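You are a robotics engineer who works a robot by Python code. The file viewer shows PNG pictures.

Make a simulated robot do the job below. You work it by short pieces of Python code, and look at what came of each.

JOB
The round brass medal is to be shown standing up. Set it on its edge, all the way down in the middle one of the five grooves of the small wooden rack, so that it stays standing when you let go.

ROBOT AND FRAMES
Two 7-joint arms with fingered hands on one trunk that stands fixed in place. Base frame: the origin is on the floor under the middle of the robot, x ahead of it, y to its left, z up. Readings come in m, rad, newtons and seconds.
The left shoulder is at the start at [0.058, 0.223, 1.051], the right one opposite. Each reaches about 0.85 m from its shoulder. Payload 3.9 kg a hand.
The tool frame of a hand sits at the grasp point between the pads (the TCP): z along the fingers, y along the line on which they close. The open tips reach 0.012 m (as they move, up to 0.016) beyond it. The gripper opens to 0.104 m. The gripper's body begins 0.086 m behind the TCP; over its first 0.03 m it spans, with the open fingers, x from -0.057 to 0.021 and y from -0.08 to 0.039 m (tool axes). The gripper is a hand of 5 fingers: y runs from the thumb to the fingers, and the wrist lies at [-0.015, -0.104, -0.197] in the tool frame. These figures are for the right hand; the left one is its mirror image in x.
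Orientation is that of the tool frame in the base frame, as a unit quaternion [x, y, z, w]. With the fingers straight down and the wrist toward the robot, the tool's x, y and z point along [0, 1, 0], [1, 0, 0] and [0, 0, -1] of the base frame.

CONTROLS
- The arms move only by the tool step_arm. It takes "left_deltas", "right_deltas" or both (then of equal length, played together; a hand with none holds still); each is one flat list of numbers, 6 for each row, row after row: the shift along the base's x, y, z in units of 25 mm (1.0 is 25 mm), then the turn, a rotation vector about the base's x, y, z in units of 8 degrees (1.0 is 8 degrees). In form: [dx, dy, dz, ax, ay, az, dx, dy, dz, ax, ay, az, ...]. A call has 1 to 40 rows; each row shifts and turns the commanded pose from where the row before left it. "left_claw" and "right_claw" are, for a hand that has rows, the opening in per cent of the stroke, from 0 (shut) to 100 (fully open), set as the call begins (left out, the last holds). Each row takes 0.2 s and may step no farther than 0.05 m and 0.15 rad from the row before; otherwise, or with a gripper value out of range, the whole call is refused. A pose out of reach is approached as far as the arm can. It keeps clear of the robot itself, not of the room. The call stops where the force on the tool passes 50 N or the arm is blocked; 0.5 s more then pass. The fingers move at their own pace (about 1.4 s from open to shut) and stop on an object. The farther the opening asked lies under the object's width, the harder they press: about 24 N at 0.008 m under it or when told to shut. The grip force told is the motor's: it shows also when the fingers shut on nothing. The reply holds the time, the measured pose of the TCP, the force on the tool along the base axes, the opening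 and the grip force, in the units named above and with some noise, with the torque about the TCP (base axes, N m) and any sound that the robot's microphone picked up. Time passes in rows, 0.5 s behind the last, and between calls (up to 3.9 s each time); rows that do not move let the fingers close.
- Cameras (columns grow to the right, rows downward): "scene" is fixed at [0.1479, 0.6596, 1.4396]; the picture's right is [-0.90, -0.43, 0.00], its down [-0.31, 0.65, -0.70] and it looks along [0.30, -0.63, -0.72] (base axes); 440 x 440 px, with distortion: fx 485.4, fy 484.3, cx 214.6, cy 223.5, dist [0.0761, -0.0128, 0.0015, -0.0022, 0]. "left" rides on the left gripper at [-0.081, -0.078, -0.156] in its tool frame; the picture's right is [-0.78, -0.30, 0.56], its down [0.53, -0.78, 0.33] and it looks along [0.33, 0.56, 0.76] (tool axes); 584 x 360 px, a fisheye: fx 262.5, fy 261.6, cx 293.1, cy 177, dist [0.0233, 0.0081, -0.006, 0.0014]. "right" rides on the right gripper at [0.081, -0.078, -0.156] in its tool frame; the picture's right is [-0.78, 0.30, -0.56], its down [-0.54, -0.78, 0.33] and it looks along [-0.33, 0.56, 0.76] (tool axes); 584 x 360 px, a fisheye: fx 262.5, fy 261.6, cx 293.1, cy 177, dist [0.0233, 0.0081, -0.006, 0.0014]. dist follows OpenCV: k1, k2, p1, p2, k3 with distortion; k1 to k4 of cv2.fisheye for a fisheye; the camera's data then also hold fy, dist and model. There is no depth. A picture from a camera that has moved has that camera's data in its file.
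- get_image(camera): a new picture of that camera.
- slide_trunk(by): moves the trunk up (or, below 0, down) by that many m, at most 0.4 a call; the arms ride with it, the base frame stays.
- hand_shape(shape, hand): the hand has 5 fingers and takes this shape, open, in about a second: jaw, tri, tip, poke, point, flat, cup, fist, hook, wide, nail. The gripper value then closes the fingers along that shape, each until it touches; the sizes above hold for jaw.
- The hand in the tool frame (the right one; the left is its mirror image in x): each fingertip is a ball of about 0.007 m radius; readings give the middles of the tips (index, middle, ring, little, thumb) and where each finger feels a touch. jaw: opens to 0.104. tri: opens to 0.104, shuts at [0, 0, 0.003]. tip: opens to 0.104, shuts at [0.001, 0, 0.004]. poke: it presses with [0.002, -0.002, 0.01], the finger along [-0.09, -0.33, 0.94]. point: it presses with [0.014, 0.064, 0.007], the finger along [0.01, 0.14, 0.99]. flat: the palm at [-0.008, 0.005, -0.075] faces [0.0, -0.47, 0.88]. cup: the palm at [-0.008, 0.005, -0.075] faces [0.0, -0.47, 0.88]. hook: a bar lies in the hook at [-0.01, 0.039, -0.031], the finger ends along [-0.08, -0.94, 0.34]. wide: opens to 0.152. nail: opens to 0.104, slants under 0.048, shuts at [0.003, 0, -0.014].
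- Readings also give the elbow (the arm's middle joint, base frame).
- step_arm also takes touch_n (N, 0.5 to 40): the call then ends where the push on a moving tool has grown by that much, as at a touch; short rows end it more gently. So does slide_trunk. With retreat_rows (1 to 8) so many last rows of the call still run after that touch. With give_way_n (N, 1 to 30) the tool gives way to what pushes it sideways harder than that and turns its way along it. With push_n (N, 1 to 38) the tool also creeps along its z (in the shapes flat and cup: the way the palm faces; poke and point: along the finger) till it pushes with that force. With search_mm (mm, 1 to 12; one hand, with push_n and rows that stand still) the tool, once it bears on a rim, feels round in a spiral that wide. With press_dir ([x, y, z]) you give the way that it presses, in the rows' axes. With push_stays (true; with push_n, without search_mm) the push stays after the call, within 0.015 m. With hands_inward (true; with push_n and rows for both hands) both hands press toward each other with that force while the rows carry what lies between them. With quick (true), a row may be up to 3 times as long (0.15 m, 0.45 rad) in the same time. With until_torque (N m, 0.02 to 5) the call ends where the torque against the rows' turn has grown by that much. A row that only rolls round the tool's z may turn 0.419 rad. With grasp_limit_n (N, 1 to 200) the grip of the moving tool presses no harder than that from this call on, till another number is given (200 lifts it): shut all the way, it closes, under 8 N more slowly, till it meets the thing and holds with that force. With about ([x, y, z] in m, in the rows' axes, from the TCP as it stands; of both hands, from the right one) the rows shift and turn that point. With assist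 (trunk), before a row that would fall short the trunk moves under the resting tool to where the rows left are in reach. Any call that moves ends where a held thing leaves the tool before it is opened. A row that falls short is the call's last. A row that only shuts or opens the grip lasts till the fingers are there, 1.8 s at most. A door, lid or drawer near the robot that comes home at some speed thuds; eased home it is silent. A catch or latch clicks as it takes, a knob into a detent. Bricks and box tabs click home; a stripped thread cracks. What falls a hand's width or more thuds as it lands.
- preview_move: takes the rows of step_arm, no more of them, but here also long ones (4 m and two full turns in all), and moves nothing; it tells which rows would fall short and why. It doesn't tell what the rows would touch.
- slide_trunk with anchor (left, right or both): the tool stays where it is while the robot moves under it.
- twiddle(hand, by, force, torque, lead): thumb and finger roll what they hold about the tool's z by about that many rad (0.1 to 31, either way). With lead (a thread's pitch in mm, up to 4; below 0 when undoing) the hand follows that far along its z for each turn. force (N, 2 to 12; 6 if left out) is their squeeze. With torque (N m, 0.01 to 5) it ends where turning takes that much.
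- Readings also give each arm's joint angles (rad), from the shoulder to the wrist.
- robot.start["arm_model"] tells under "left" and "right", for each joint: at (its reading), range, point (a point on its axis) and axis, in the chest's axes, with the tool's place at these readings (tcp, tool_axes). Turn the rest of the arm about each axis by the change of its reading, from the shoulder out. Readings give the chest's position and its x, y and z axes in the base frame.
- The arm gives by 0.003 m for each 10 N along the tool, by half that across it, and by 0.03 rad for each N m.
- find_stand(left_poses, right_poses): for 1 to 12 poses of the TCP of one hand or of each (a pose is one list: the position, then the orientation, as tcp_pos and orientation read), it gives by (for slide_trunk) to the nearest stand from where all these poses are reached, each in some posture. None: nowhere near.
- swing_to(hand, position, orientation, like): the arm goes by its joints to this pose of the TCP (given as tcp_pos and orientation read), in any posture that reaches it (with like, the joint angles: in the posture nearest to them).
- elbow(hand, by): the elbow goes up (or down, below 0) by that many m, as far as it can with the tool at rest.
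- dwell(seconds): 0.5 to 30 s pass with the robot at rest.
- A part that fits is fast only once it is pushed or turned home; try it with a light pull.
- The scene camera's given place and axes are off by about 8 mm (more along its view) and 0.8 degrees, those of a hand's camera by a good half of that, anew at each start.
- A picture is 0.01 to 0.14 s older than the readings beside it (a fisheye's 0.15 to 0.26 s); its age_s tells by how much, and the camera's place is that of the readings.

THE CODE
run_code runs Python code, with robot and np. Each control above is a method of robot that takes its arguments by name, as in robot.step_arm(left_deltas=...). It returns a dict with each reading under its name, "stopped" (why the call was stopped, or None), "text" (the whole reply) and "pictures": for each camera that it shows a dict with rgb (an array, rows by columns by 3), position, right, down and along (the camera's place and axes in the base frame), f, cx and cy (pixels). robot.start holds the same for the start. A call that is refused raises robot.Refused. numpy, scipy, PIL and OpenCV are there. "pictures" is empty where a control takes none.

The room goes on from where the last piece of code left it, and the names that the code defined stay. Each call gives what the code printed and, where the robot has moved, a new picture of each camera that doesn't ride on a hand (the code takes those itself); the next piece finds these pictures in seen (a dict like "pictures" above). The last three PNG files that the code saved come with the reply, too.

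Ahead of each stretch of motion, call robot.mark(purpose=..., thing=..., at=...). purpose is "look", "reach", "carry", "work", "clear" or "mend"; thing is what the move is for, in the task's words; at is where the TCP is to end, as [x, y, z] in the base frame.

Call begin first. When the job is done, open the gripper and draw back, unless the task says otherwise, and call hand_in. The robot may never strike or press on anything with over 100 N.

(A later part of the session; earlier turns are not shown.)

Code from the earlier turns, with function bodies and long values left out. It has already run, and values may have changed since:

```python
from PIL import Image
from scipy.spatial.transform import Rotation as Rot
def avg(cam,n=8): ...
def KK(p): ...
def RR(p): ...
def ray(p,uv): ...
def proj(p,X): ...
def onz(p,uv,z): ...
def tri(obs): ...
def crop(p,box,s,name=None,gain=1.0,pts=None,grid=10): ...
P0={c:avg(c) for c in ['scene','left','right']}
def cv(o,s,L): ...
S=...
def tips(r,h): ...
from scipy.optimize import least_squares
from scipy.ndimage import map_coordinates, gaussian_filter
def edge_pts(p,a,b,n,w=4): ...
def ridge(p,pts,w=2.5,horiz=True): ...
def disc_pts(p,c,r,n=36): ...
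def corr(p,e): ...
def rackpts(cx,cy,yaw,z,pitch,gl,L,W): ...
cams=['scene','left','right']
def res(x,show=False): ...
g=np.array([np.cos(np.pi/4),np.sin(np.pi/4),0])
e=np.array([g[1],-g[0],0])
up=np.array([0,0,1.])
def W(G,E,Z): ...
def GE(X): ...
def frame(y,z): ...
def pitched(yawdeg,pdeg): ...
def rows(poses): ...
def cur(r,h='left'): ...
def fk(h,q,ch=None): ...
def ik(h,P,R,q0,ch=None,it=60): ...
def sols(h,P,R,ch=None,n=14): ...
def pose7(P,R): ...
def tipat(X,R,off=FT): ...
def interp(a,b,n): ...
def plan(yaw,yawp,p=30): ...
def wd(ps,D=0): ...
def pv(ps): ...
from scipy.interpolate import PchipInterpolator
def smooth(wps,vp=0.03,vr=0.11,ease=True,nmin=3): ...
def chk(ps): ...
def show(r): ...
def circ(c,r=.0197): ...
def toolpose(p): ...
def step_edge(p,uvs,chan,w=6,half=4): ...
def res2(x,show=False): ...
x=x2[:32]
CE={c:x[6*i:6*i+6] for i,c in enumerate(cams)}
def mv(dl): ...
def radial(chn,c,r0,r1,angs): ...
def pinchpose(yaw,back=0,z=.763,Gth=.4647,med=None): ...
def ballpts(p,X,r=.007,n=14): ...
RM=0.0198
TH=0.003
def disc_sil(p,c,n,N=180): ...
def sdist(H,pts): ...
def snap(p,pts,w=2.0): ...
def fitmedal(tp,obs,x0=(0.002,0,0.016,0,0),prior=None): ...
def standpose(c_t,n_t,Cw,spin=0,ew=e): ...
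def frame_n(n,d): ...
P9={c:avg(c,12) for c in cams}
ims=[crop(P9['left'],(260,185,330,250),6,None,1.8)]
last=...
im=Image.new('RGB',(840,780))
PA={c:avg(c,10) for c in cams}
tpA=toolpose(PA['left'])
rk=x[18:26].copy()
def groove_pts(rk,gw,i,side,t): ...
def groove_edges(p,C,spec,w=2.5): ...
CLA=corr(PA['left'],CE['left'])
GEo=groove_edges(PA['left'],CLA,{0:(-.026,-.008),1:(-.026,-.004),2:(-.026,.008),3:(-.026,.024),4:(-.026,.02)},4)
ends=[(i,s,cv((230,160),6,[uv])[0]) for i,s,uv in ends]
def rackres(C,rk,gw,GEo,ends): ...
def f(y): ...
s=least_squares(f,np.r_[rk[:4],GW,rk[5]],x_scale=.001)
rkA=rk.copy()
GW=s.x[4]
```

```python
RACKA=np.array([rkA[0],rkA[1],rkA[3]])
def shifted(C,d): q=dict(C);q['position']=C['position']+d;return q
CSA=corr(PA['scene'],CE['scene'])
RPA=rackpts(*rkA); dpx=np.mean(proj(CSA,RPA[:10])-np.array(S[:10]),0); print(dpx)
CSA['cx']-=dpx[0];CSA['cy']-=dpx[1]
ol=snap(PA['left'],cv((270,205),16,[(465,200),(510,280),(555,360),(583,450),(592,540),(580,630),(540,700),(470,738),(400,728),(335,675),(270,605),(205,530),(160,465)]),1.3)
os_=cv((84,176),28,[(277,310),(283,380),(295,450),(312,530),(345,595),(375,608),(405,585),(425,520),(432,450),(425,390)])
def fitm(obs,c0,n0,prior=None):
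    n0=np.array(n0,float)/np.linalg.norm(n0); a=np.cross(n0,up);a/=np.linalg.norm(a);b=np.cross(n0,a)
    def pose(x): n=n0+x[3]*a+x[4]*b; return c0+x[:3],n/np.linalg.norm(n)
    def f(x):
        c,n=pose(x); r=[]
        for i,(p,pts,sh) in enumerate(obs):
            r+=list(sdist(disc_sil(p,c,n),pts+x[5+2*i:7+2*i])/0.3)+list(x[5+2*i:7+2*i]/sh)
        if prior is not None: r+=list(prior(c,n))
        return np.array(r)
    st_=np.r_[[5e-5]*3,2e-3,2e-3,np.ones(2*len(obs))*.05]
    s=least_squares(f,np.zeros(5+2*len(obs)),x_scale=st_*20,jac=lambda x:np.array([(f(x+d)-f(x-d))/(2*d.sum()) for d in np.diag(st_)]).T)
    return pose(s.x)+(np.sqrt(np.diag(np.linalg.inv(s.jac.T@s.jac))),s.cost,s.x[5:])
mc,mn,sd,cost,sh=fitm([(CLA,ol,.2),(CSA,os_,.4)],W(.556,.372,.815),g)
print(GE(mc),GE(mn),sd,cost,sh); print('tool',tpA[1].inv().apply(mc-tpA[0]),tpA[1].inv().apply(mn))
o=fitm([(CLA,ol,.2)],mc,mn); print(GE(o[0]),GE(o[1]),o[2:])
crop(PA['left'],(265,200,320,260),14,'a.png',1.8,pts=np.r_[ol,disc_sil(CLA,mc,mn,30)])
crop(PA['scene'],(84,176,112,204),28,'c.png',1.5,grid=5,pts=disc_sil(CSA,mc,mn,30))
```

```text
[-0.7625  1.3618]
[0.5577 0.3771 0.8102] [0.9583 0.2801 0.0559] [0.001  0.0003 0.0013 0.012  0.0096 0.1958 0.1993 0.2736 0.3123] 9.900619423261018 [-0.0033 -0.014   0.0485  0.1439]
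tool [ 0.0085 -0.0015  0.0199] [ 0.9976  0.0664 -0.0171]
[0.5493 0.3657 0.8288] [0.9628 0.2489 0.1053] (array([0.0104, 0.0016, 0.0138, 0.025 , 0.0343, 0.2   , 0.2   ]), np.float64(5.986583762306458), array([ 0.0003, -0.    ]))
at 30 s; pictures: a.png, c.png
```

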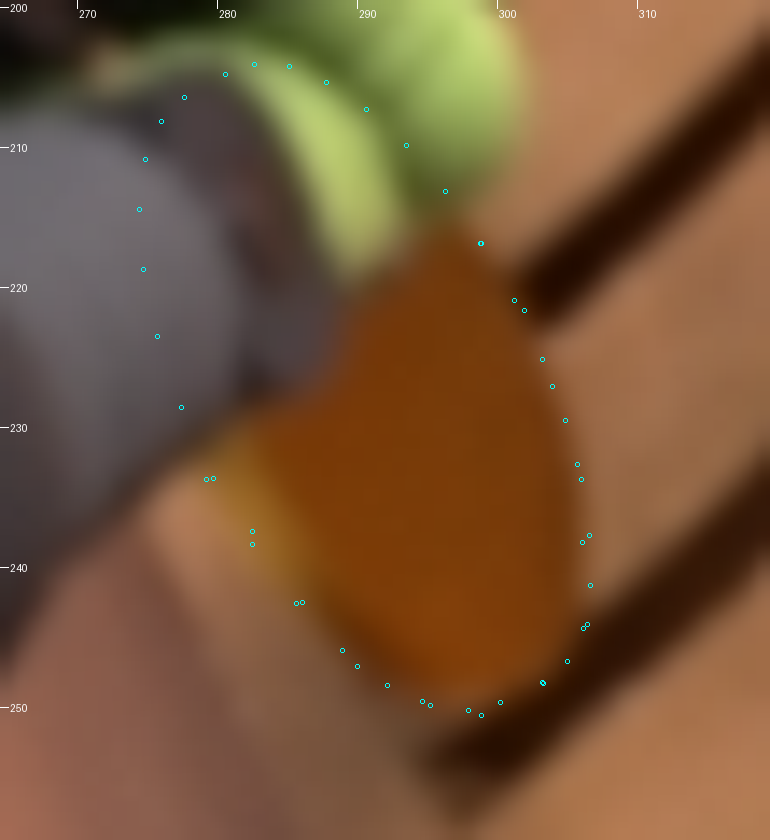

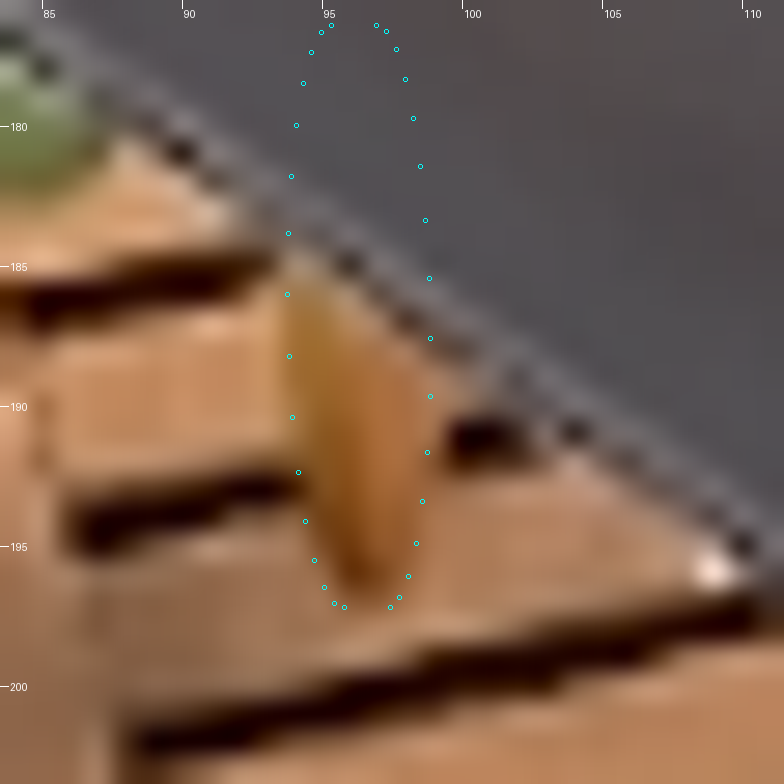

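```python
ct=tpA[1].inv().apply(mc-tpA[0]); nt=tpA[1].inv().apply(mn)
def about(cw,R): return (cw-R.apply(ct),R)
def turnpath(tgtR,tgtC,n):
    rv=(tgtR*tpA[1].inv()).as_rotvec()
    v=np.ones(n);v[0]=v[-1]=.35;v[1]=v[-2]=.75; s=np.r_[0,np.cumsum(v)]/v.sum()
    return [about(mc+(tgtC-mc)*min(1,t*1.5),Rot.from_rotvec(rv*t)*tpA[1]) for t in s]
tgtC=RACKA+up*(RM+.008)
cr=cur(last,'right')
for sgn in (-1,1):
    nw=sgn*e; Rt_=frame_n(nw,-up)*frame_n(mn,-up).inv()*tpA[1]
    ang=(Rt_*tpA[1].inv()).magnitude(); n=int(np.ceil(ang/.135))+2
    ps=turnpath(Rt_,tgtC,n); print(sgn,np.degrees(ang),chk(ps),GE(Rt_.as_matrix().T))
    ext=ps+[(ps[-1][0]-.03*up,Rt_)]
    print(' alone',pv(ext))
    sr=np.minimum(1,np.arange(len(ext))/8.); sr=sr*sr*(3-2*sr)
    pr=[(cr[0]+np.array([-.03,-.13,0])*t,cr[1]) for t in sr]
    print(' both',robot.preview_move(left_deltas=rows(ext),right_deltas=rows(pr))['text'].split('\n')[:2])
```

```text
-1 106.32538255027775 (np.float64(0.0011281802013465457), 0.13068507070034338, 16) [[-0.0641 -0.9976 -0.0245]
 [ 0.9915 -0.0664  0.1121]
 [ 0.1134  0.0171 -0.9934]]
 alone every row is in reach
 both ['every row is in reach', 'left fingertips at the last pose, as now bent (base frame): [[0.663, 0.122, 0.8], [0.648, 0.134, 0.799], [0.636, 0.142, 0.802], [0.625, 0.153, 0.814], [0.656, 0.124, 0.804]]']
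1 73.76804678760162 (np.float64(0.0021319765068861817), 0.1262250293342034, 12) [[ 0.0641  0.9976 -0.0245]
 [-0.9915  0.0664  0.1121]
 [-0.1134 -0.0171 -0.9934]]
 alone left hand would fall short: row 5, 6, 7, 8, 9, 10, 11, 13 (row 5: the arm is stretched; short by 0.001 m and 0.087 rad; the last pose is in reach with the trunk moved by -0.25 m; with assist the robot looks for a place from which the rows are in reach)
 both ['left hand would fall short: row 5, 6, 7, 8, 9, 10, 11, 13 (row 5: the arm is stretched; short by 0.001 m and 0.087 rad; the last pose is in reach with the trunk moved by -0.25 m; with assist the robot looks for a place from which the rows are in reach)', 'left fingertips at the last pose, as now bent (base frame): [[0.633, 0.133, 0.8], [0.649, 0.12, 0.799], [0.66, 0.112, 0.803], [0.671, 0.102, 0.814], [0.64, 0.13, 0.804]]']
at 30 s; pictures: scene
```

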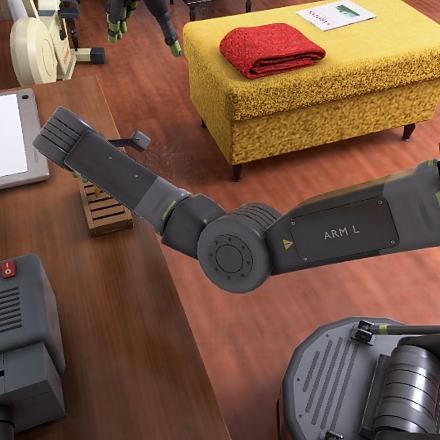

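```python
Rt_=frame_n(-e,-up)*frame_n(mn,-up).inv()*tpA[1]
tgtC=RACKA+up*(RM+.009)
ps=turnpath(Rt_,tgtC,16)
sr=np.minimum(1,np.arange(len(ps))/8.); sr=sr*sr*(3-2*sr)
pr=[(cr[0]+np.array([-.03,-.13,0])*t,cr[1]) for t in sr]
robot.mark(purpose='mend',thing='brass medal',at=[float(v) for v in ps[-1][0]])
last=robot.step_arm(left_deltas=rows(ps),right_deltas=rows(pr)); show(last); print(last['left_fingertips'])
PB={c:avg(c,10) for c in cams}; rB=last; tpB=toolpose(PB['left']); print(GE(tpB[0]),GE(ps[-1][0]),(tpB[1]*Rt_.inv()).as_rotvec())
crop(PB['left'],(230,170,380,310),7,'a.png',1.8,grid=20)
crop(PB['scene'],(65,160,145,245),11,'b.png',1.5)
u,v=proj(PB['right'],RACKA)[0].astype(int); crop(PB['right'],(max(u-55,0),v-50,u+55,v+40),10,'c.png',1.8,grid=20)
```

```text
stopped None t 34.6 GE [0.5467 0.3759 0.8337] F [0.2, 0.4, 0.0] T [0.0, 0.0, -0.01] w 0.0 24.2 q [0.991, -0.038, -0.691, 0.969, -0.22, -1.6, 1.361]
tips GE [[0.5537, 0.3828, 0.8304], [0.5528, 0.362, 0.8298], [0.5494, 0.3474, 0.8338], [0.5482, 0.333, 0.8452], [0.5517, 0.3757, 0.8352]]
  > left_touch: [-, [0.0095, 0.0055, 0.0054], -, -, -]
  > left joints allow a turn about the tool's z of: [2.269, -0.524]
  > right joints allow a turn about the tool's z of: [2.094, -0.698]
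[[-0.0072, 0.0061, 0.0042], [0.0136, 0.0064, 0.0044], [0.0283, 0.0045, -0.0002], [0.0424, 0.0055, -0.0119], [-0.0001, 0.0051, -0.0009]]
[0.5478 0.3769 0.8337] [0.55   0.3773 0.8323] [ 0.0041 -0.0027  0.0001]
at 35 s; pictures: scene, a.png, b.png, c.png
```

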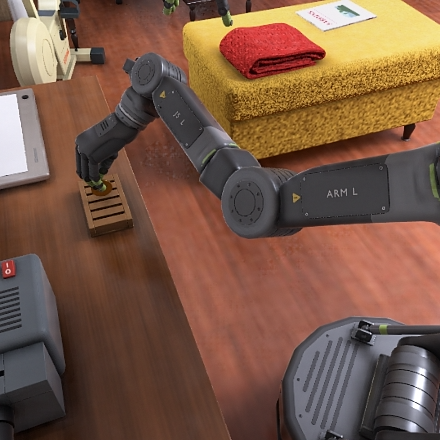

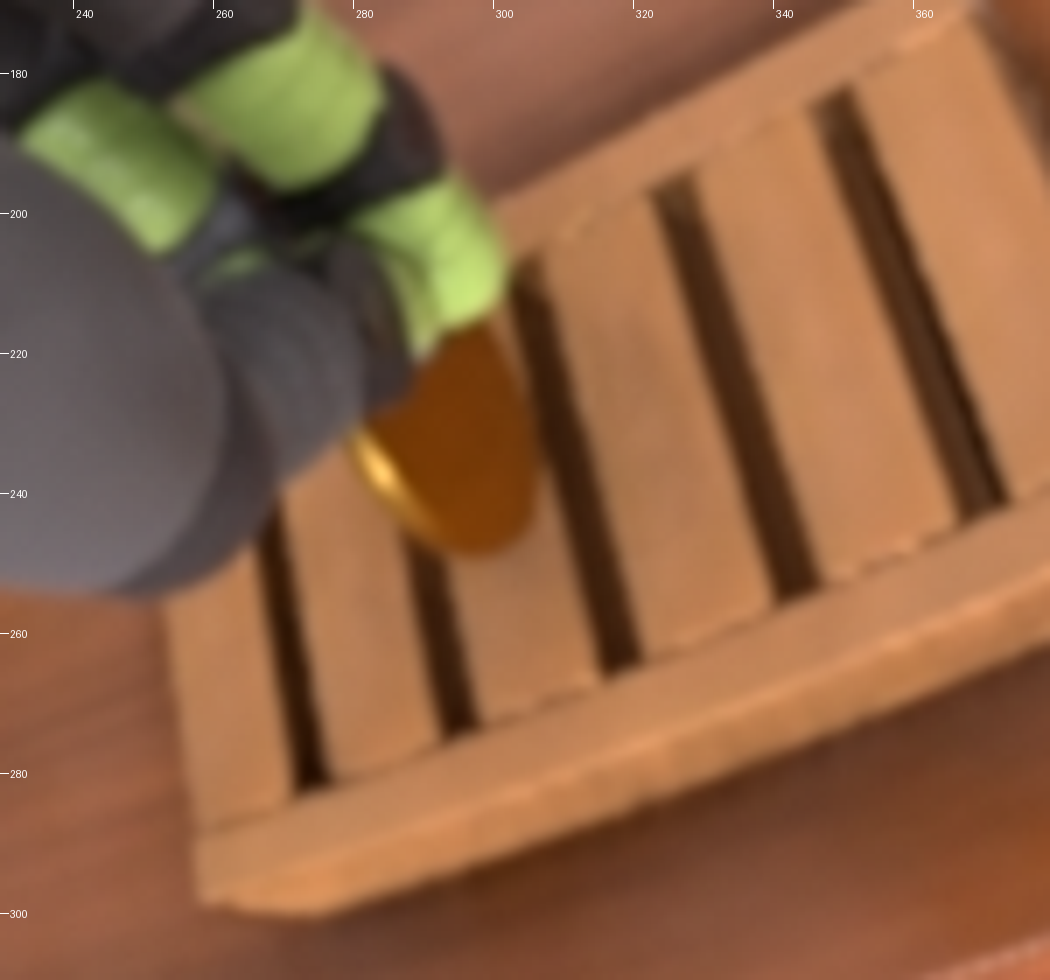

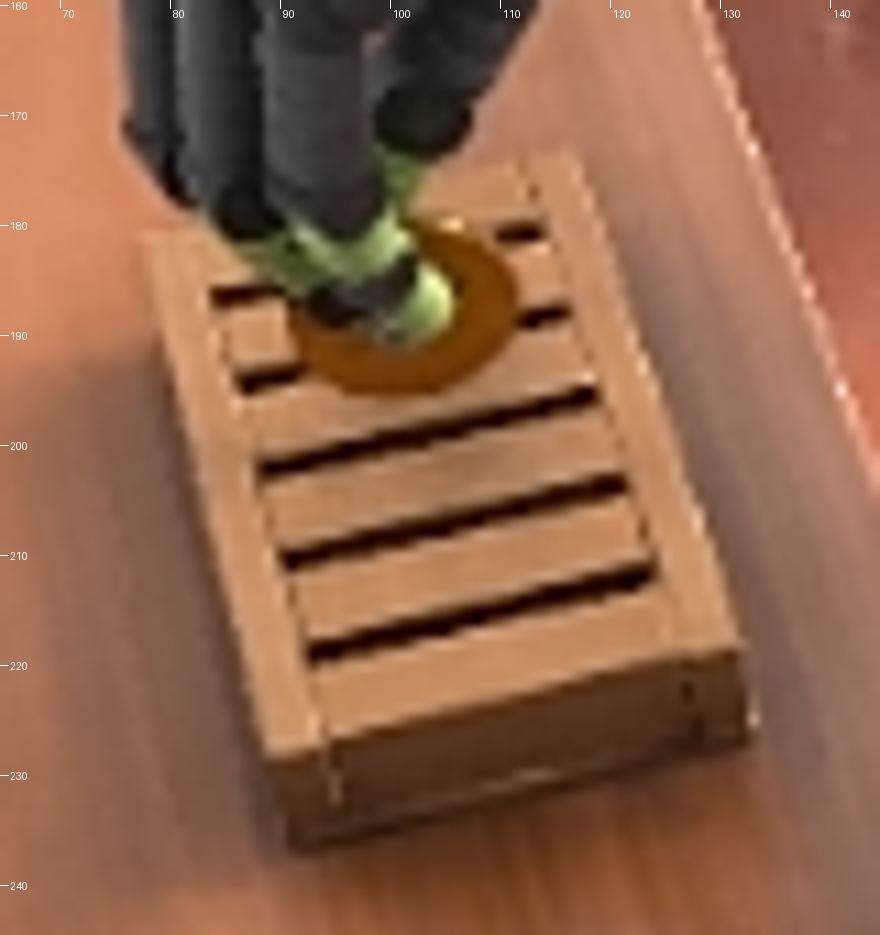

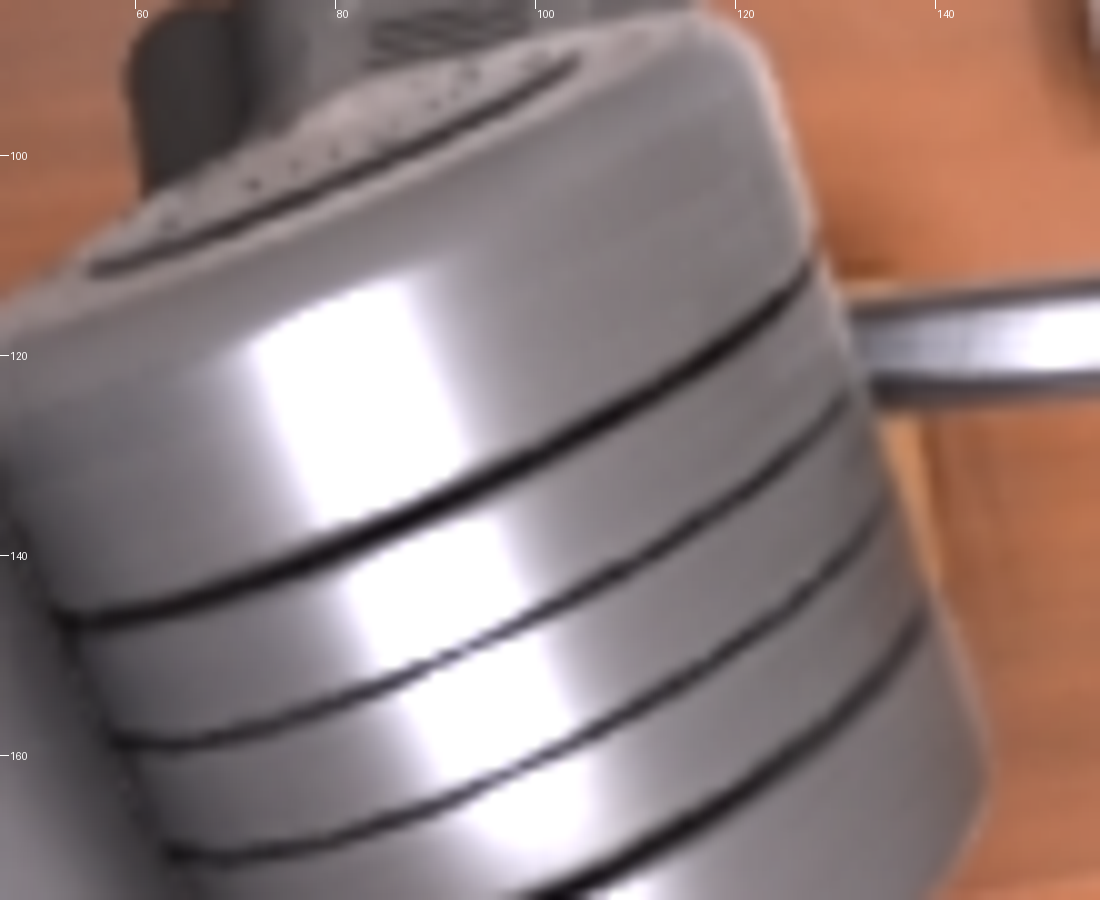

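```python
CLB=corr(PB['left'],CE['left'])
GEo=groove_edges(PB['left'],CLB,{0:(-.026,.018),1:(-.026,.018),2:(-.026,-.004),3:(-.026,-.008),4:(-.026,.0)},4)
ends=[(0,-1,(987,514)),(1,-1,(799,593)),(2,-1,(624,668)),(3,-1,(462,733)),(4,-1,(313,788)),(0,1,(828,96)),(1,1,(669,184)),(2,1,(522,259))]
ends=[(i,s,cv((230,170),7,[uv])[0]) for i,s,uv in ends]
def f(y):
    k=rk.copy();k[:4]=y[:4];k[5]=y[5]; return rackres(CLB,k,y[4],GEo,ends)
s=least_squares(f,np.r_[rk[:4],GW,rk[5]],x_scale=.001); print(s.x,s.cost,len(s.fun),GE([s.x[0],s.x[1],s.x[3]]),np.degrees(s.x[2]))
rkB=rk.copy();rkB[:4]=s.x[:4]; RACKB=np.array([rkB[0],rkB[1],rkB[3]])
def scene_for(p,rkx):
    C=corr(p,CE['scene']); ge=groove_edges(P0['scene'],C,{i:(-.024,.024) for i in range(5)},1)
    C=shifted(C,np.array([rkx[0]-rk[0],rkx[1]-rk[1],rkx[3]-rk[3]])); k=rk.copy(); k[[0,1,3]]=rkx[[0,1,3]]
    en=[(i//2,1-2*(i%2),S[i]) for i in range(10)]
    def f(y):
        q=dict(C);q['cx']=C['cx']+y[0];q['cy']=C['cy']+y[1]; return rackres(q,k,y[2],ge,en)
    s=least_squares(f,[0,0,GW],x_scale=[1,1,.001]); print('scene fit',s.x,s.cost)
    C['cx']+=s.x[0];C['cy']+=s.x[1]; return C
CSB=scene_for(PB['scene'],rkB)
ol=snap(PB['left'],cv((230,170),7,[(492,330),(512,368),(527,405),(537,445),(539,485),(530,522),(510,547),(482,556),(452,552)]),1.3)
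ol=np.r_[ol,snap(PB['left'],cv((230,170),7,[(390,513),(370,487),(352,455)]),1.0)]
os_=snap(PB['scene'],cv((65,160),11,[(480,233),(505,255),(518,285),(514,325),(490,358),(455,383),(415,395),(370,396),(330,385),(303,365),(289,335)]),1.0)
mc,mn,sd,cost,sh=fitm([(CLB,ol,.2),(CSB,os_,.2)],tpB[0]+tpB[1].apply(ct),-e)
print('rel',GE(mc-RACKB),GE(mn),sd,cost,sh); print('tool',tpB[1].inv().apply(mc-tpB[0]),tpB[1].inv().apply(mn),'before',ct,nt)
crop(PB['left'],(260,175,380,290),8,'a.png',1.8,pts=np.r_[[o[2] for o in GEo+ends],disc_sil(CLB,mc,mn,30)])
crop(PB['scene'],(84,172,120,206),24,'c.png',1.5,grid=5,pts=np.r_[disc_sil(CSB,mc,mn,30)])
```

```text
[0.6499 0.1268 0.7837 0.784  0.006  0.0594] 4.271003152574721 68 [0.5492 0.3699 0.784 ] 44.904007072446014
scene fit [0.1174 0.0487 0.0058] 23.496331268039693
rel [-0.0001 -0.0008  0.0297] [ 0.0284 -0.9994 -0.0215] [0.0002 0.0003 0.0004 0.0132 0.01   0.1998 0.1894 0.1371 0.1982] 23.264531631553954 [ 0.0167 -0.0201  0.0219  0.0438]
tool [ 0.0082 -0.0005  0.0199] [0.9957 0.092  0.0085] before [ 0.0085 -0.0015  0.0199] [ 0.9976  0.0664 -0.0171]
at 35 s; pictures: a.png, c.png
```

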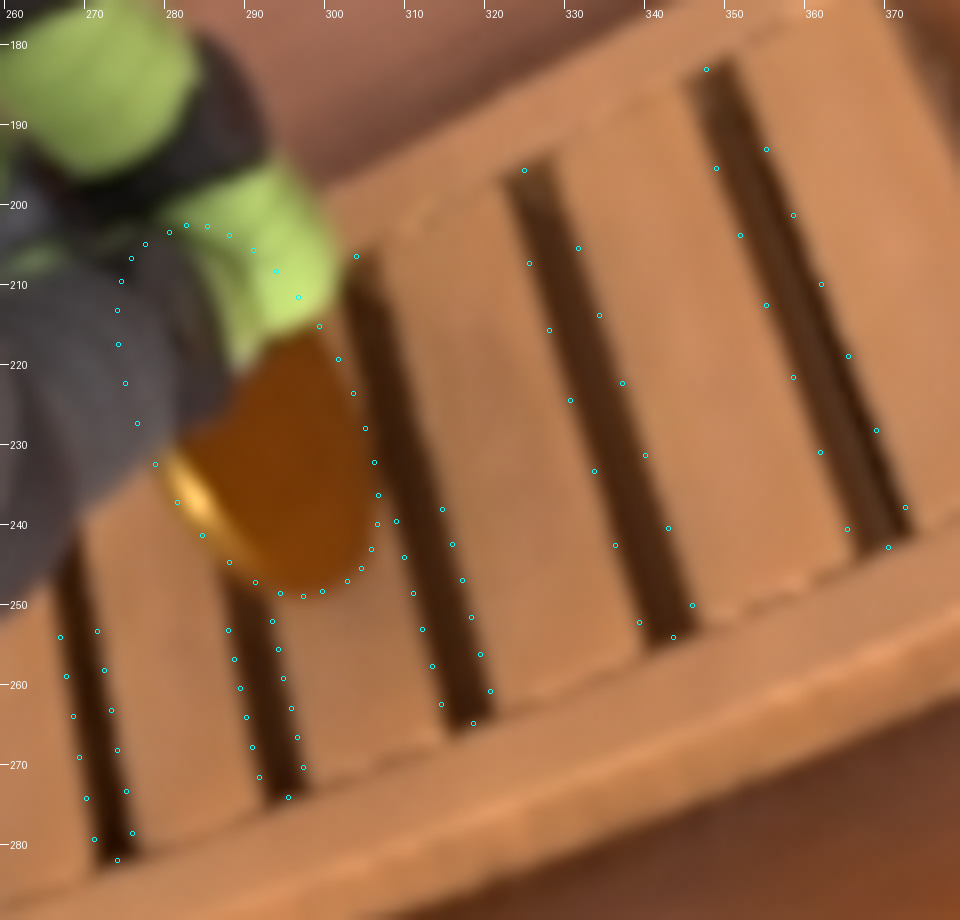

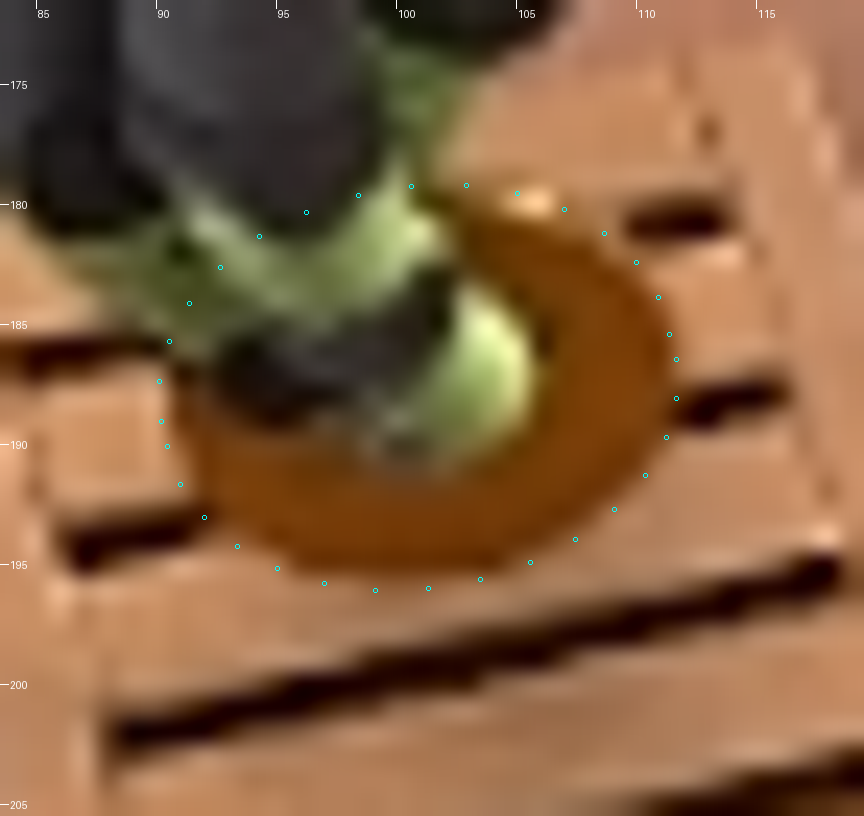

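```python
ct=tpB[1].inv().apply(mc-tpB[0])
gB=np.array([np.cos(rkB[2]),np.sin(rkB[2]),0]); eB=np.array([gB[1],-gB[0],0])
rv=np.cross(mn,-eB)*0.7; print(np.degrees(rv))
dz=np.cumsum([0,3,4,3,2,2,3,4,3,2,1.5,1,1,1,1,1])*1e-3
lat=(RACKB-mc)*[1,1,0]*0.85
ps=[about(mc+lat*min(1,i/2)-up*z,Rot.from_rotvec(rv*min(1,i/2))*tpB[1]) for i,z in enumerate(dz)]
robot.mark(purpose='carry',thing='brass medal',at=[float(v) for v in ps[-3][0]])
last=robot.step_arm(left_deltas=rows(ps),touch_n=2.0); show(last); print(last['left_fingertips'])
PC={c:avg(c,10) for c in ['left','scene']}; rC=last; tpC=toolpose(PC['left']); print(GE(tpC[0]),GE(tpC[0]-tpB[0]))
crop(PC['left'],(230,160,380,300),7,'a.png',1.8,grid=20)
crop(PC['scene'],(65,160,145,245),11,'b.png',1.5)
```

```text
[0.6102 0.6082 1.0737]
stopped stopped in row 5 (left hand): the force on the tool changed by as much as was asked; the commanded pose now lies on the row's line, as far along as the tool got t 36.1 GE [0.549  0.3789 0.8233] F [-0.2, 0.3, 0.3] T [0.01, 0.02, -0.04] w 0.0 24.1 q [1.033, -0.026, -0.785, 0.901, -0.134, -1.59, 1.429]
tips GE [[0.5561, 0.3855, 0.8199], [0.5547, 0.3648, 0.8195], [0.5511, 0.3503, 0.8237], [0.5496, 0.3361, 0.8352], [0.554, 0.3785, 0.8248]]
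  > left_touch: [-, [0.0097, 0.0055, 0.0052], -, -, -]
  > left joints allow a turn about the tool's z of: [2.269, -0.349]
  > stopped in row 5 (left hand): the force on the tool changed by as much as was asked; the commanded pose now lies on the row's line, as far along as the tool got
[[-0.0072, 0.0061, 0.0042], [0.0136, 0.0064, 0.0044], [0.0283, 0.0045, -0.0002], [0.0424, 0.0055, -0.0119], [-0.0001, 0.0051, -0.0009]]
[0.5502 0.3781 0.8231] [ 0.0024  0.0012 -0.0106]
at 36 s; pictures: scene, a.png, b.png
```

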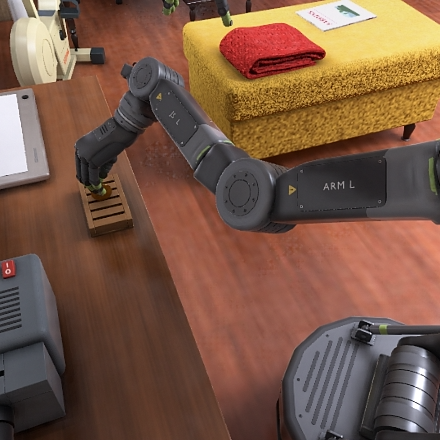

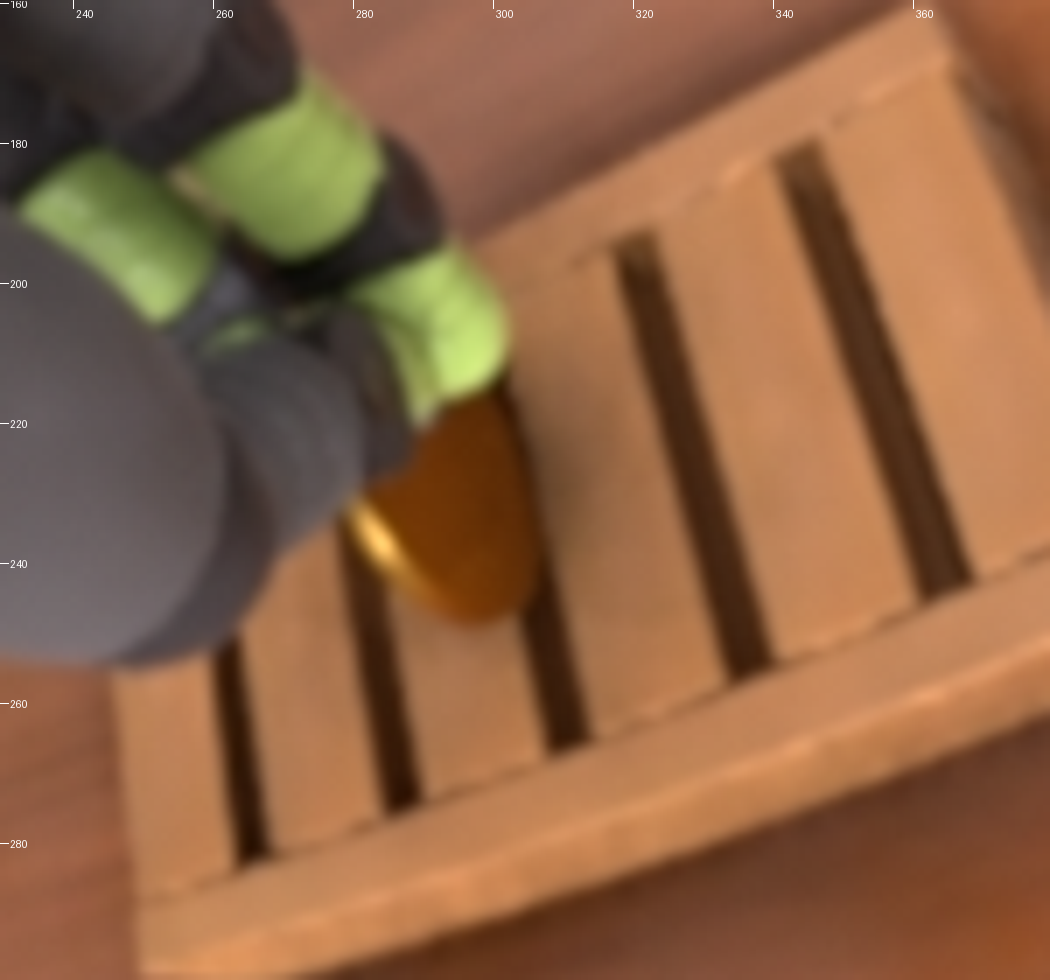

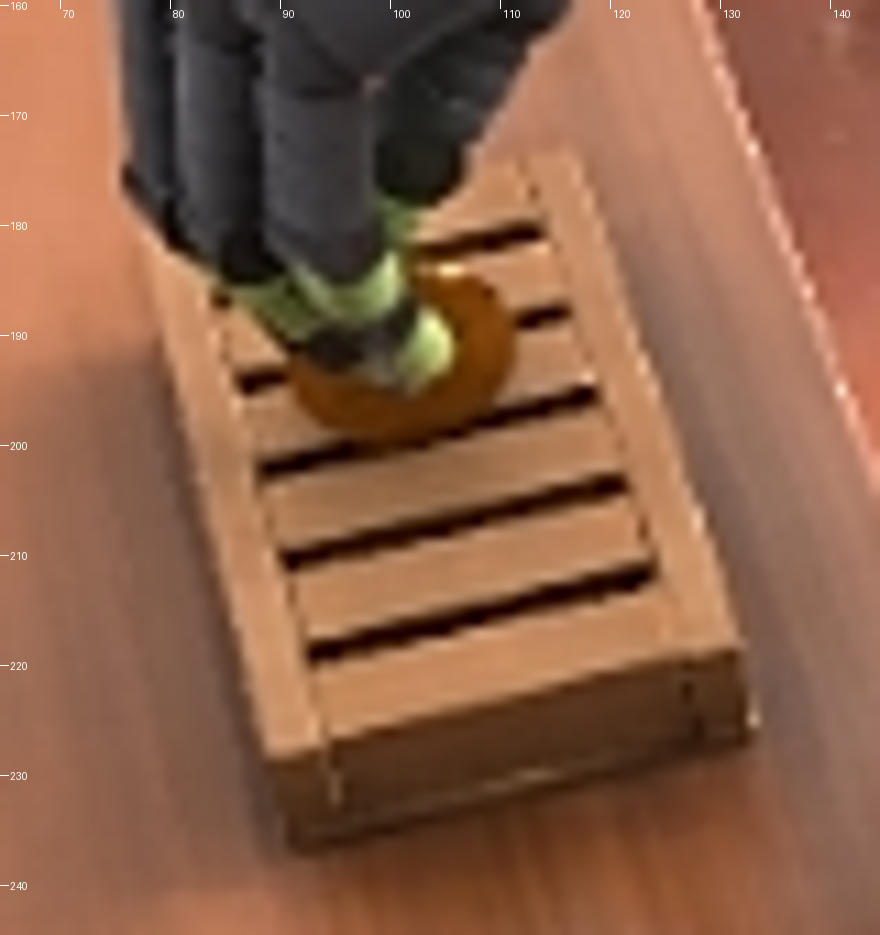

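```python
CLC=corr(PC['left'],CE['left'])
rk_old=rk.copy(); rk=rkB.copy()
GEo=groove_edges(PC['left'],CLC,{0:(-.026,.018),1:(-.026,.018),2:(-.027,-.016),3:(-.026,-.008),4:(-.026,-.004)},3)
ends=[(0,-1,(950,592)),(1,-1,(753,674)),(2,-1,(572,747)),(3,-1,(406,809)),(4,-1,(255,860)),(0,1,(795,147)),(1,1,(632,237))]
ends=[(i,s,cv((230,160),7,[uv])[0]) for i,s,uv in ends]
def f(y):
    k=rk.copy();k[:4]=y[:4];k[5]=y[5]; return rackres(CLC,k,y[4],GEo,ends)
s=least_squares(f,np.r_[rk[:4],GW,rk[5]],x_scale=.001); print(s.x,s.cost,len(s.fun),GE([s.x[0],s.x[1],s.x[3]]),np.degrees(s.x[2]))
rkC=rk.copy();rkC[:4]=s.x[:4]; RACKC=np.array([rkC[0],rkC[1],rkC[3]]); rk=rk_old
print('predicted rel',GE(tpC[0]+tpC[1].apply(ct)-RACKC),GE(tpC[1].apply(tpB[1].inv().apply(mn))))
CSC=shifted(CSB,RACKC-RACKB)
crop(PC['left'],(272,205,322,270),14,'a.png',2.0)
crop(PC['scene'],(84,176,120,210),24,'c.png',1.5,grid=5)
crop(PB['left'],(272,205,322,270),14,'b.png',2.0)
```

```text
[0.6497 0.1268 0.7842 0.7846 0.006  0.0596] 6.121724695186607 67 [0.5491 0.3697 0.7846] 44.93392831551234
predicted rel [0.0022 0.0003 0.0185] [ 0.0072 -0.9999 -0.0094]
at 36 s; pictures: a.png, c.png, b.png
```

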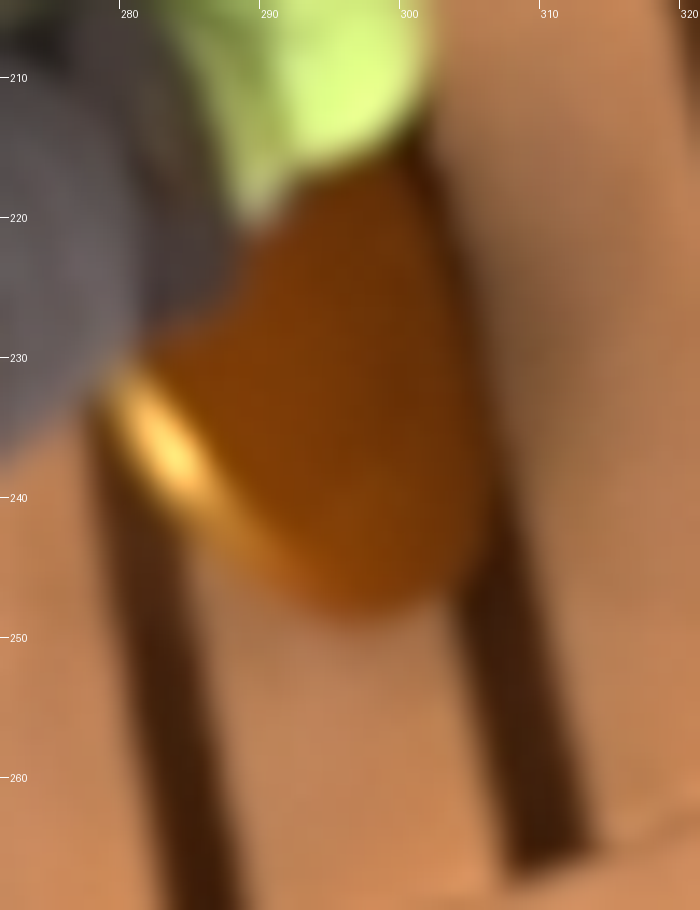

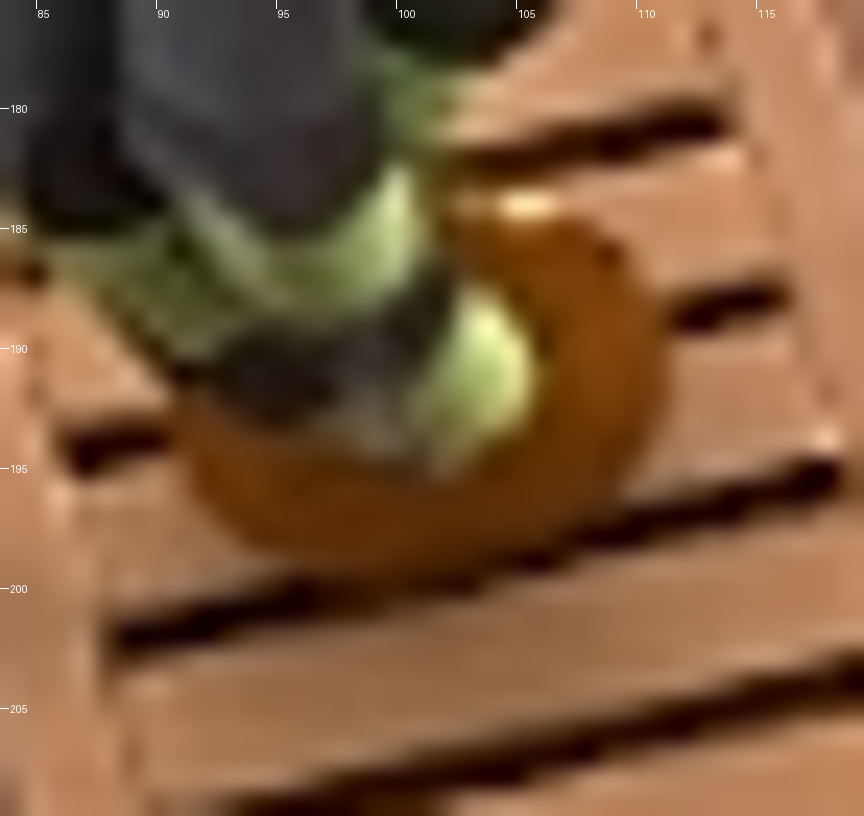

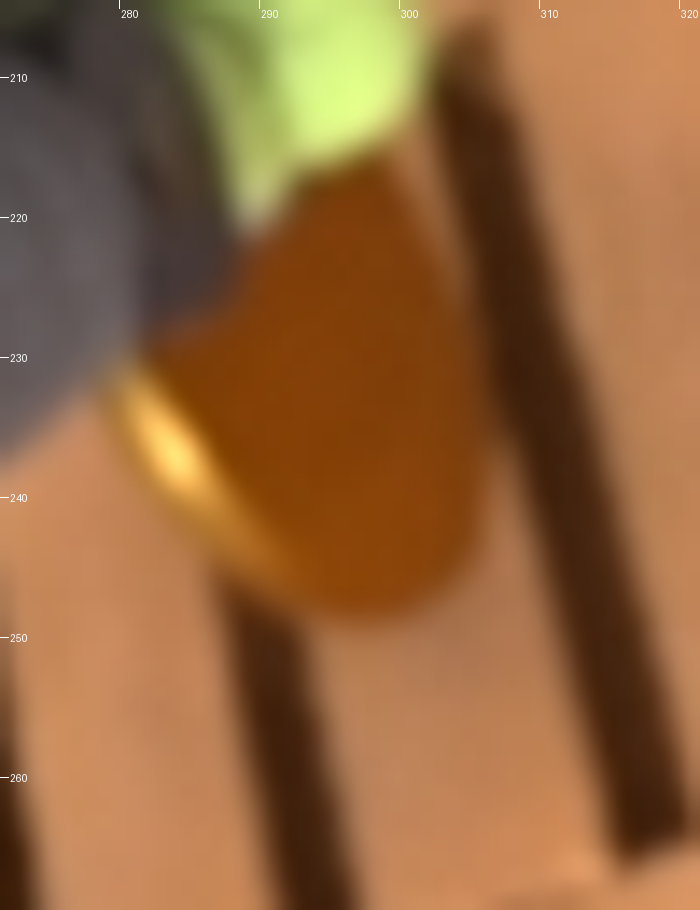

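```python
olB=snap(PB['left'],cv((272,205),14,[(410,190),(435,235),(455,280),(472,330),(485,380),(491,430),(491,480),(480,540),(455,585)]),1.2)
print('PB silhouette on rack top, in PC pose',(GE(onz(CLC,olB,RACKC[2])-RACKC)*1000).round(1))
# colour-based edge in PC (medal vs dark groove): red channel
rgb=PC['left']['rgb']
for v in (224,228,232,236):
    u=np.arange(300,311); print(v,rgb[v,u,0].round().astype(int),rgb[v,u,2].round().astype(int),'edges',[np.round(np.interp(v,*proj(CLC,groove_pts(rkC,.006,2,sd_,np.linspace(.03,-.03,30))).T[::-1]),1) for sd_ in (-1,1)])
# shift of medal between the pictures
a=PB['left']['rgb'][226:250,276:303,0].astype(np.float32);b=PC['left']['rgb'][226:250,276:303,0].astype(np.float32)
def cen(p):
    w=np.maximum(p['rgb'][228:246,277:292,1]-90,0); yy,xx=np.mgrid[228:246,277:292]; return (w*xx).sum()/w.sum(),(w*yy).sum()/w.sum()
print(cen(PB['left']),cen(PC['left']))
```

```text
PB silhouette on rack top, in PC pose [[ 15.5   0.1   0. ]
 [ 11.8   1.7   0. ]
 [  8.1   3.1   0. ]
 [  4.4   3.2   0. ]
 [  0.9   3.    0. ]
 [ -2.6   3.1   0. ]
 [ -5.2   1.2   0. ]
 [ -8.9   0.    0. ]
 [-10.9  -2.4   0. ]]
224 [52 51 48 42 37 42 50 57 61 64 67] [ 3  4  4  4  4 12 20 25 27 28 30] edges [np.float64(298.6), np.float64(304.8)]
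228 [52 52 51 48 44 41 45 54 58 61 63] [ 3  4  4  4  4  6 13 22 25 26 27] edges [np.float64(299.4), np.float64(305.7)]
232 [52 52 52 52 49 45 45 51 58 61 64] [ 2  4  4  4  4  5  9 18 24 26 27] edges [np.float64(300.3), np.float64(306.6)]
236 [56 56 54 53 51 47 44 47 54 61 66] [ 3  4  4  4  4  3  5 10 19 25 28] edges [np.float64(301.1), np.float64(307.5)]
(np.float64(283.8922949461475), np.float64(236.8351284175642)) (np.float64(283.75746031746036), np.float64(236.73587301587307))
at 36 s; pictures: none, as the robot has not moved
```

```python
def dense(L,n):
    L=np.array(L); d=np.r_[0,np.cumsum(np.linalg.norm(np.diff(L,axis=0),axis=1))]; t=np.linspace(0,d[-1],n)
    return np.c_[PchipInterpolator(d,L[:,0])(t),PchipInterpolator(d,L[:,1])(t)]
def snapb(p,pts,w=1.6,c=2):
    pts=np.array(pts); out=[]; ch=p['rgb'][...,c]
    for i in range(len(pts)):
        t=pts[min(i+1,len(pts)-1)]-pts[max(i-1,0)];t/=np.linalg.norm(t);nn=np.array([-t[1],t[0]]);o=np.arange(-w,w+.01,.05)
        pr=np.mean([map_coordinates(ch,((pts[i]+t*j)[None]+o[:,None]*nn).T[::-1],order=3) for j in (-.5,0,.5)],0)
        gr=abs(np.gradient(pr)); wgt=np.maximum(gr-0.5*gr.max(),0); out.append(pts[i]+nn*(wgt@o)/wgt.sum())
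    return np.array(out)
LA=np.r_[snapb(PA['left'],dense(cv((270,205),16,[(560,370),(583,450),(592,540)]),6)),]
LB=np.r_[snapb(PB['left'],dense(cv((272,205),14,[(491,470),(480,540),(450,590),(400,618),(350,622),(315,610)]),9)),snapb(PB['left'],dense(cv((272,205),14,[(185,540),(145,485),(115,435)]),4))]
SB=np.r_[snapb(PB['scene'],dense(cv((84,172),24,[(655,440),(610,500),(550,545),(470,572),(380,577),(300,565),(250,545)]),12),1.2),snapb(PB['scene'],dense(cv((84,172),24,[(625,268),(660,310),(672,350)]),4),1.2),snapb(PB['scene'],dense(cv((84,172),24,[(183,400),(188,440),(200,475)]),3),1.2)]
SC=np.r_[snapb(PC['scene'],dense(cv((84,176),24,[(668,360),(660,420),(630,475)]),5),1.2),snapb(PC['scene'],dense(cv((84,176),24,[(195,490),(230,530),(265,555)]),4),1.2),snapb(PC['scene'],dense(cv((84,176),24,[(570,222),(620,250),(650,285)]),4),1.2)]
def fitall(th,rm=None):
    global RM,TH
    def f(y):
        global RM,TH
        RM=y[5];TH=th; c=y[:3]; n=np.array([1,y[3],y[4]]); r=[]
        for k,(tp,C,pts,sg) in enumerate([(tpA,CLA,LA,.4),(tpB,CLB,LB,.25),(tpB,CSB,SB,.25),(tpC,CSC,SC,.3)]):
            r+=list(sdist(disc_sil(C,tp[0]+tp[1].apply(c),tp[1].apply(n)),pts)/sg)
        r+=[(y[5]-.0197)/.0003,(y[3]-.08)/.03,y[4]/.03]
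        return np.array(r)
    st_=np.r_[[5e-5]*3,2e-3,2e-3,5e-5]
    s=least_squares(f,np.r_[ct,.08,0,.0197],x_scale=st_*20,jac=lambda x:np.array([(f(x+d)-f(x-d))/(2*d.sum()) for d in np.diag(st_)]).T)
    y=s.x; c=tpC[0]+tpC[1].apply(y[:3]); n=tpC[1].apply(np.array([1,y[3],y[4]]));n/=np.linalg.norm(n)
    d=-up+n*n[2]; d/=np.linalg.norm(d)
    print(th,y,round(s.cost,1),'bottom rel mm',(GE(c+d*y[5]-RACKC)*1000).round(2),'n',GE(n)); return y
for th_ in (.002,.0025,.003,.0035): y=fitall(th_)
RM,TH=.0196,.003
```

```text
0.002 [ 0.0087 -0.0009  0.0195  0.0735  0.0307  0.0196] 24.5 bottom rel mm [ 1.71  0.56 -0.78] n [-0.0089 -0.9994 -0.0336]
0.0025 [ 0.0086 -0.001   0.0194  0.0732  0.0199  0.0195] 23.9 bottom rel mm [ 1.69  0.44 -0.59] n [-0.0105 -0.9997 -0.0229]
0.003 [ 0.0085 -0.001   0.0192  0.0721  0.0086  0.0195] 24.8 bottom rel mm [ 1.66  0.31 -0.4 ] n [-0.0129 -0.9998 -0.0118]
0.0035 [ 0.0084 -0.001   0.0191  0.072  -0.0036  0.0194] 27.4 bottom rel mm [ 1.64  0.17 -0.2 ] n [-0.0144 -0.9999  0.0002]
at 36 s; pictures: none, as the robot has not moved
```

```python
dl=[W(-.0003,-.0006,0),W(-.0003,0,-.001),W(0,0,-.0015),W(0,0,-.002),W(0,0,-.0025),W(0,0,-.0025),W(0,0,-.0025),W(0,0,-.002),W(0,0,-.0015)]+[W(0,0,-.001)]*6
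print(sum(dl))
robot.mark(purpose='carry',thing='brass medal',at=[float(v) for v in tpC[0]-.019*up])
last=robot.step_arm(left_deltas=mv(dl),touch_n=2.5); show(last); print(last['left_fingertips'])
PD={c:avg(c,10) for c in ['left','scene']}; rD=last; tpD=toolpose(PD['left']); print(GE(tpD[0]),GE(tpD[0]-tpC[0]),cen(PD['left']))
crop(PD['left'],(230,160,380,300),7,'a.png',1.8,grid=20)
crop(PD['scene'],(65,160,145,245),11,'b.png',1.5)
```

```text
[-0.0008  0.     -0.0215]
stopped stopped in row 15 (left hand): the force on the tool changed by as much as was asked; the commanded pose now lies on the row's line, as far along as the tool got t 40.1 GE [0.5484 0.3775 0.8043] F [0.2, 0.7, 1.1] T [0.02, 0.0, -0.03] w 0.0 24.0 q [1.025, -0.023, -0.831, 0.864, -0.108, -1.55, 1.471]
tips GE [[0.5555, 0.3842, 0.8009], [0.5541, 0.3635, 0.8005], [0.5505, 0.3489, 0.8046], [0.5489, 0.3348, 0.8162], [0.5533, 0.3772, 0.8058]]
  > left_touch: [-, [0.0101, 0.0047, 0.0051], -, -, -]
  > left joints allow a turn about the tool's z of: [2.269, -0.349]
  > stopped in row 15 (left hand): the force on the tool changed by as much as was asked; the commanded pose now lies on the row's line, as far along as the tool got
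[[-0.0072, 0.0061, 0.0042], [0.0136, 0.0064, 0.0044], [0.0283, 0.0045, -0.0002], [0.0424, 0.0055, -0.0119], [-0.0001, 0.0051, -0.0009]]
[0.548  0.3785 0.8031] [-0.0022  0.0003 -0.02  ] (np.float64(283.4820627802691), np.float64(236.46860986547085))
at 40 s; pictures: scene, a.png, b.png
```

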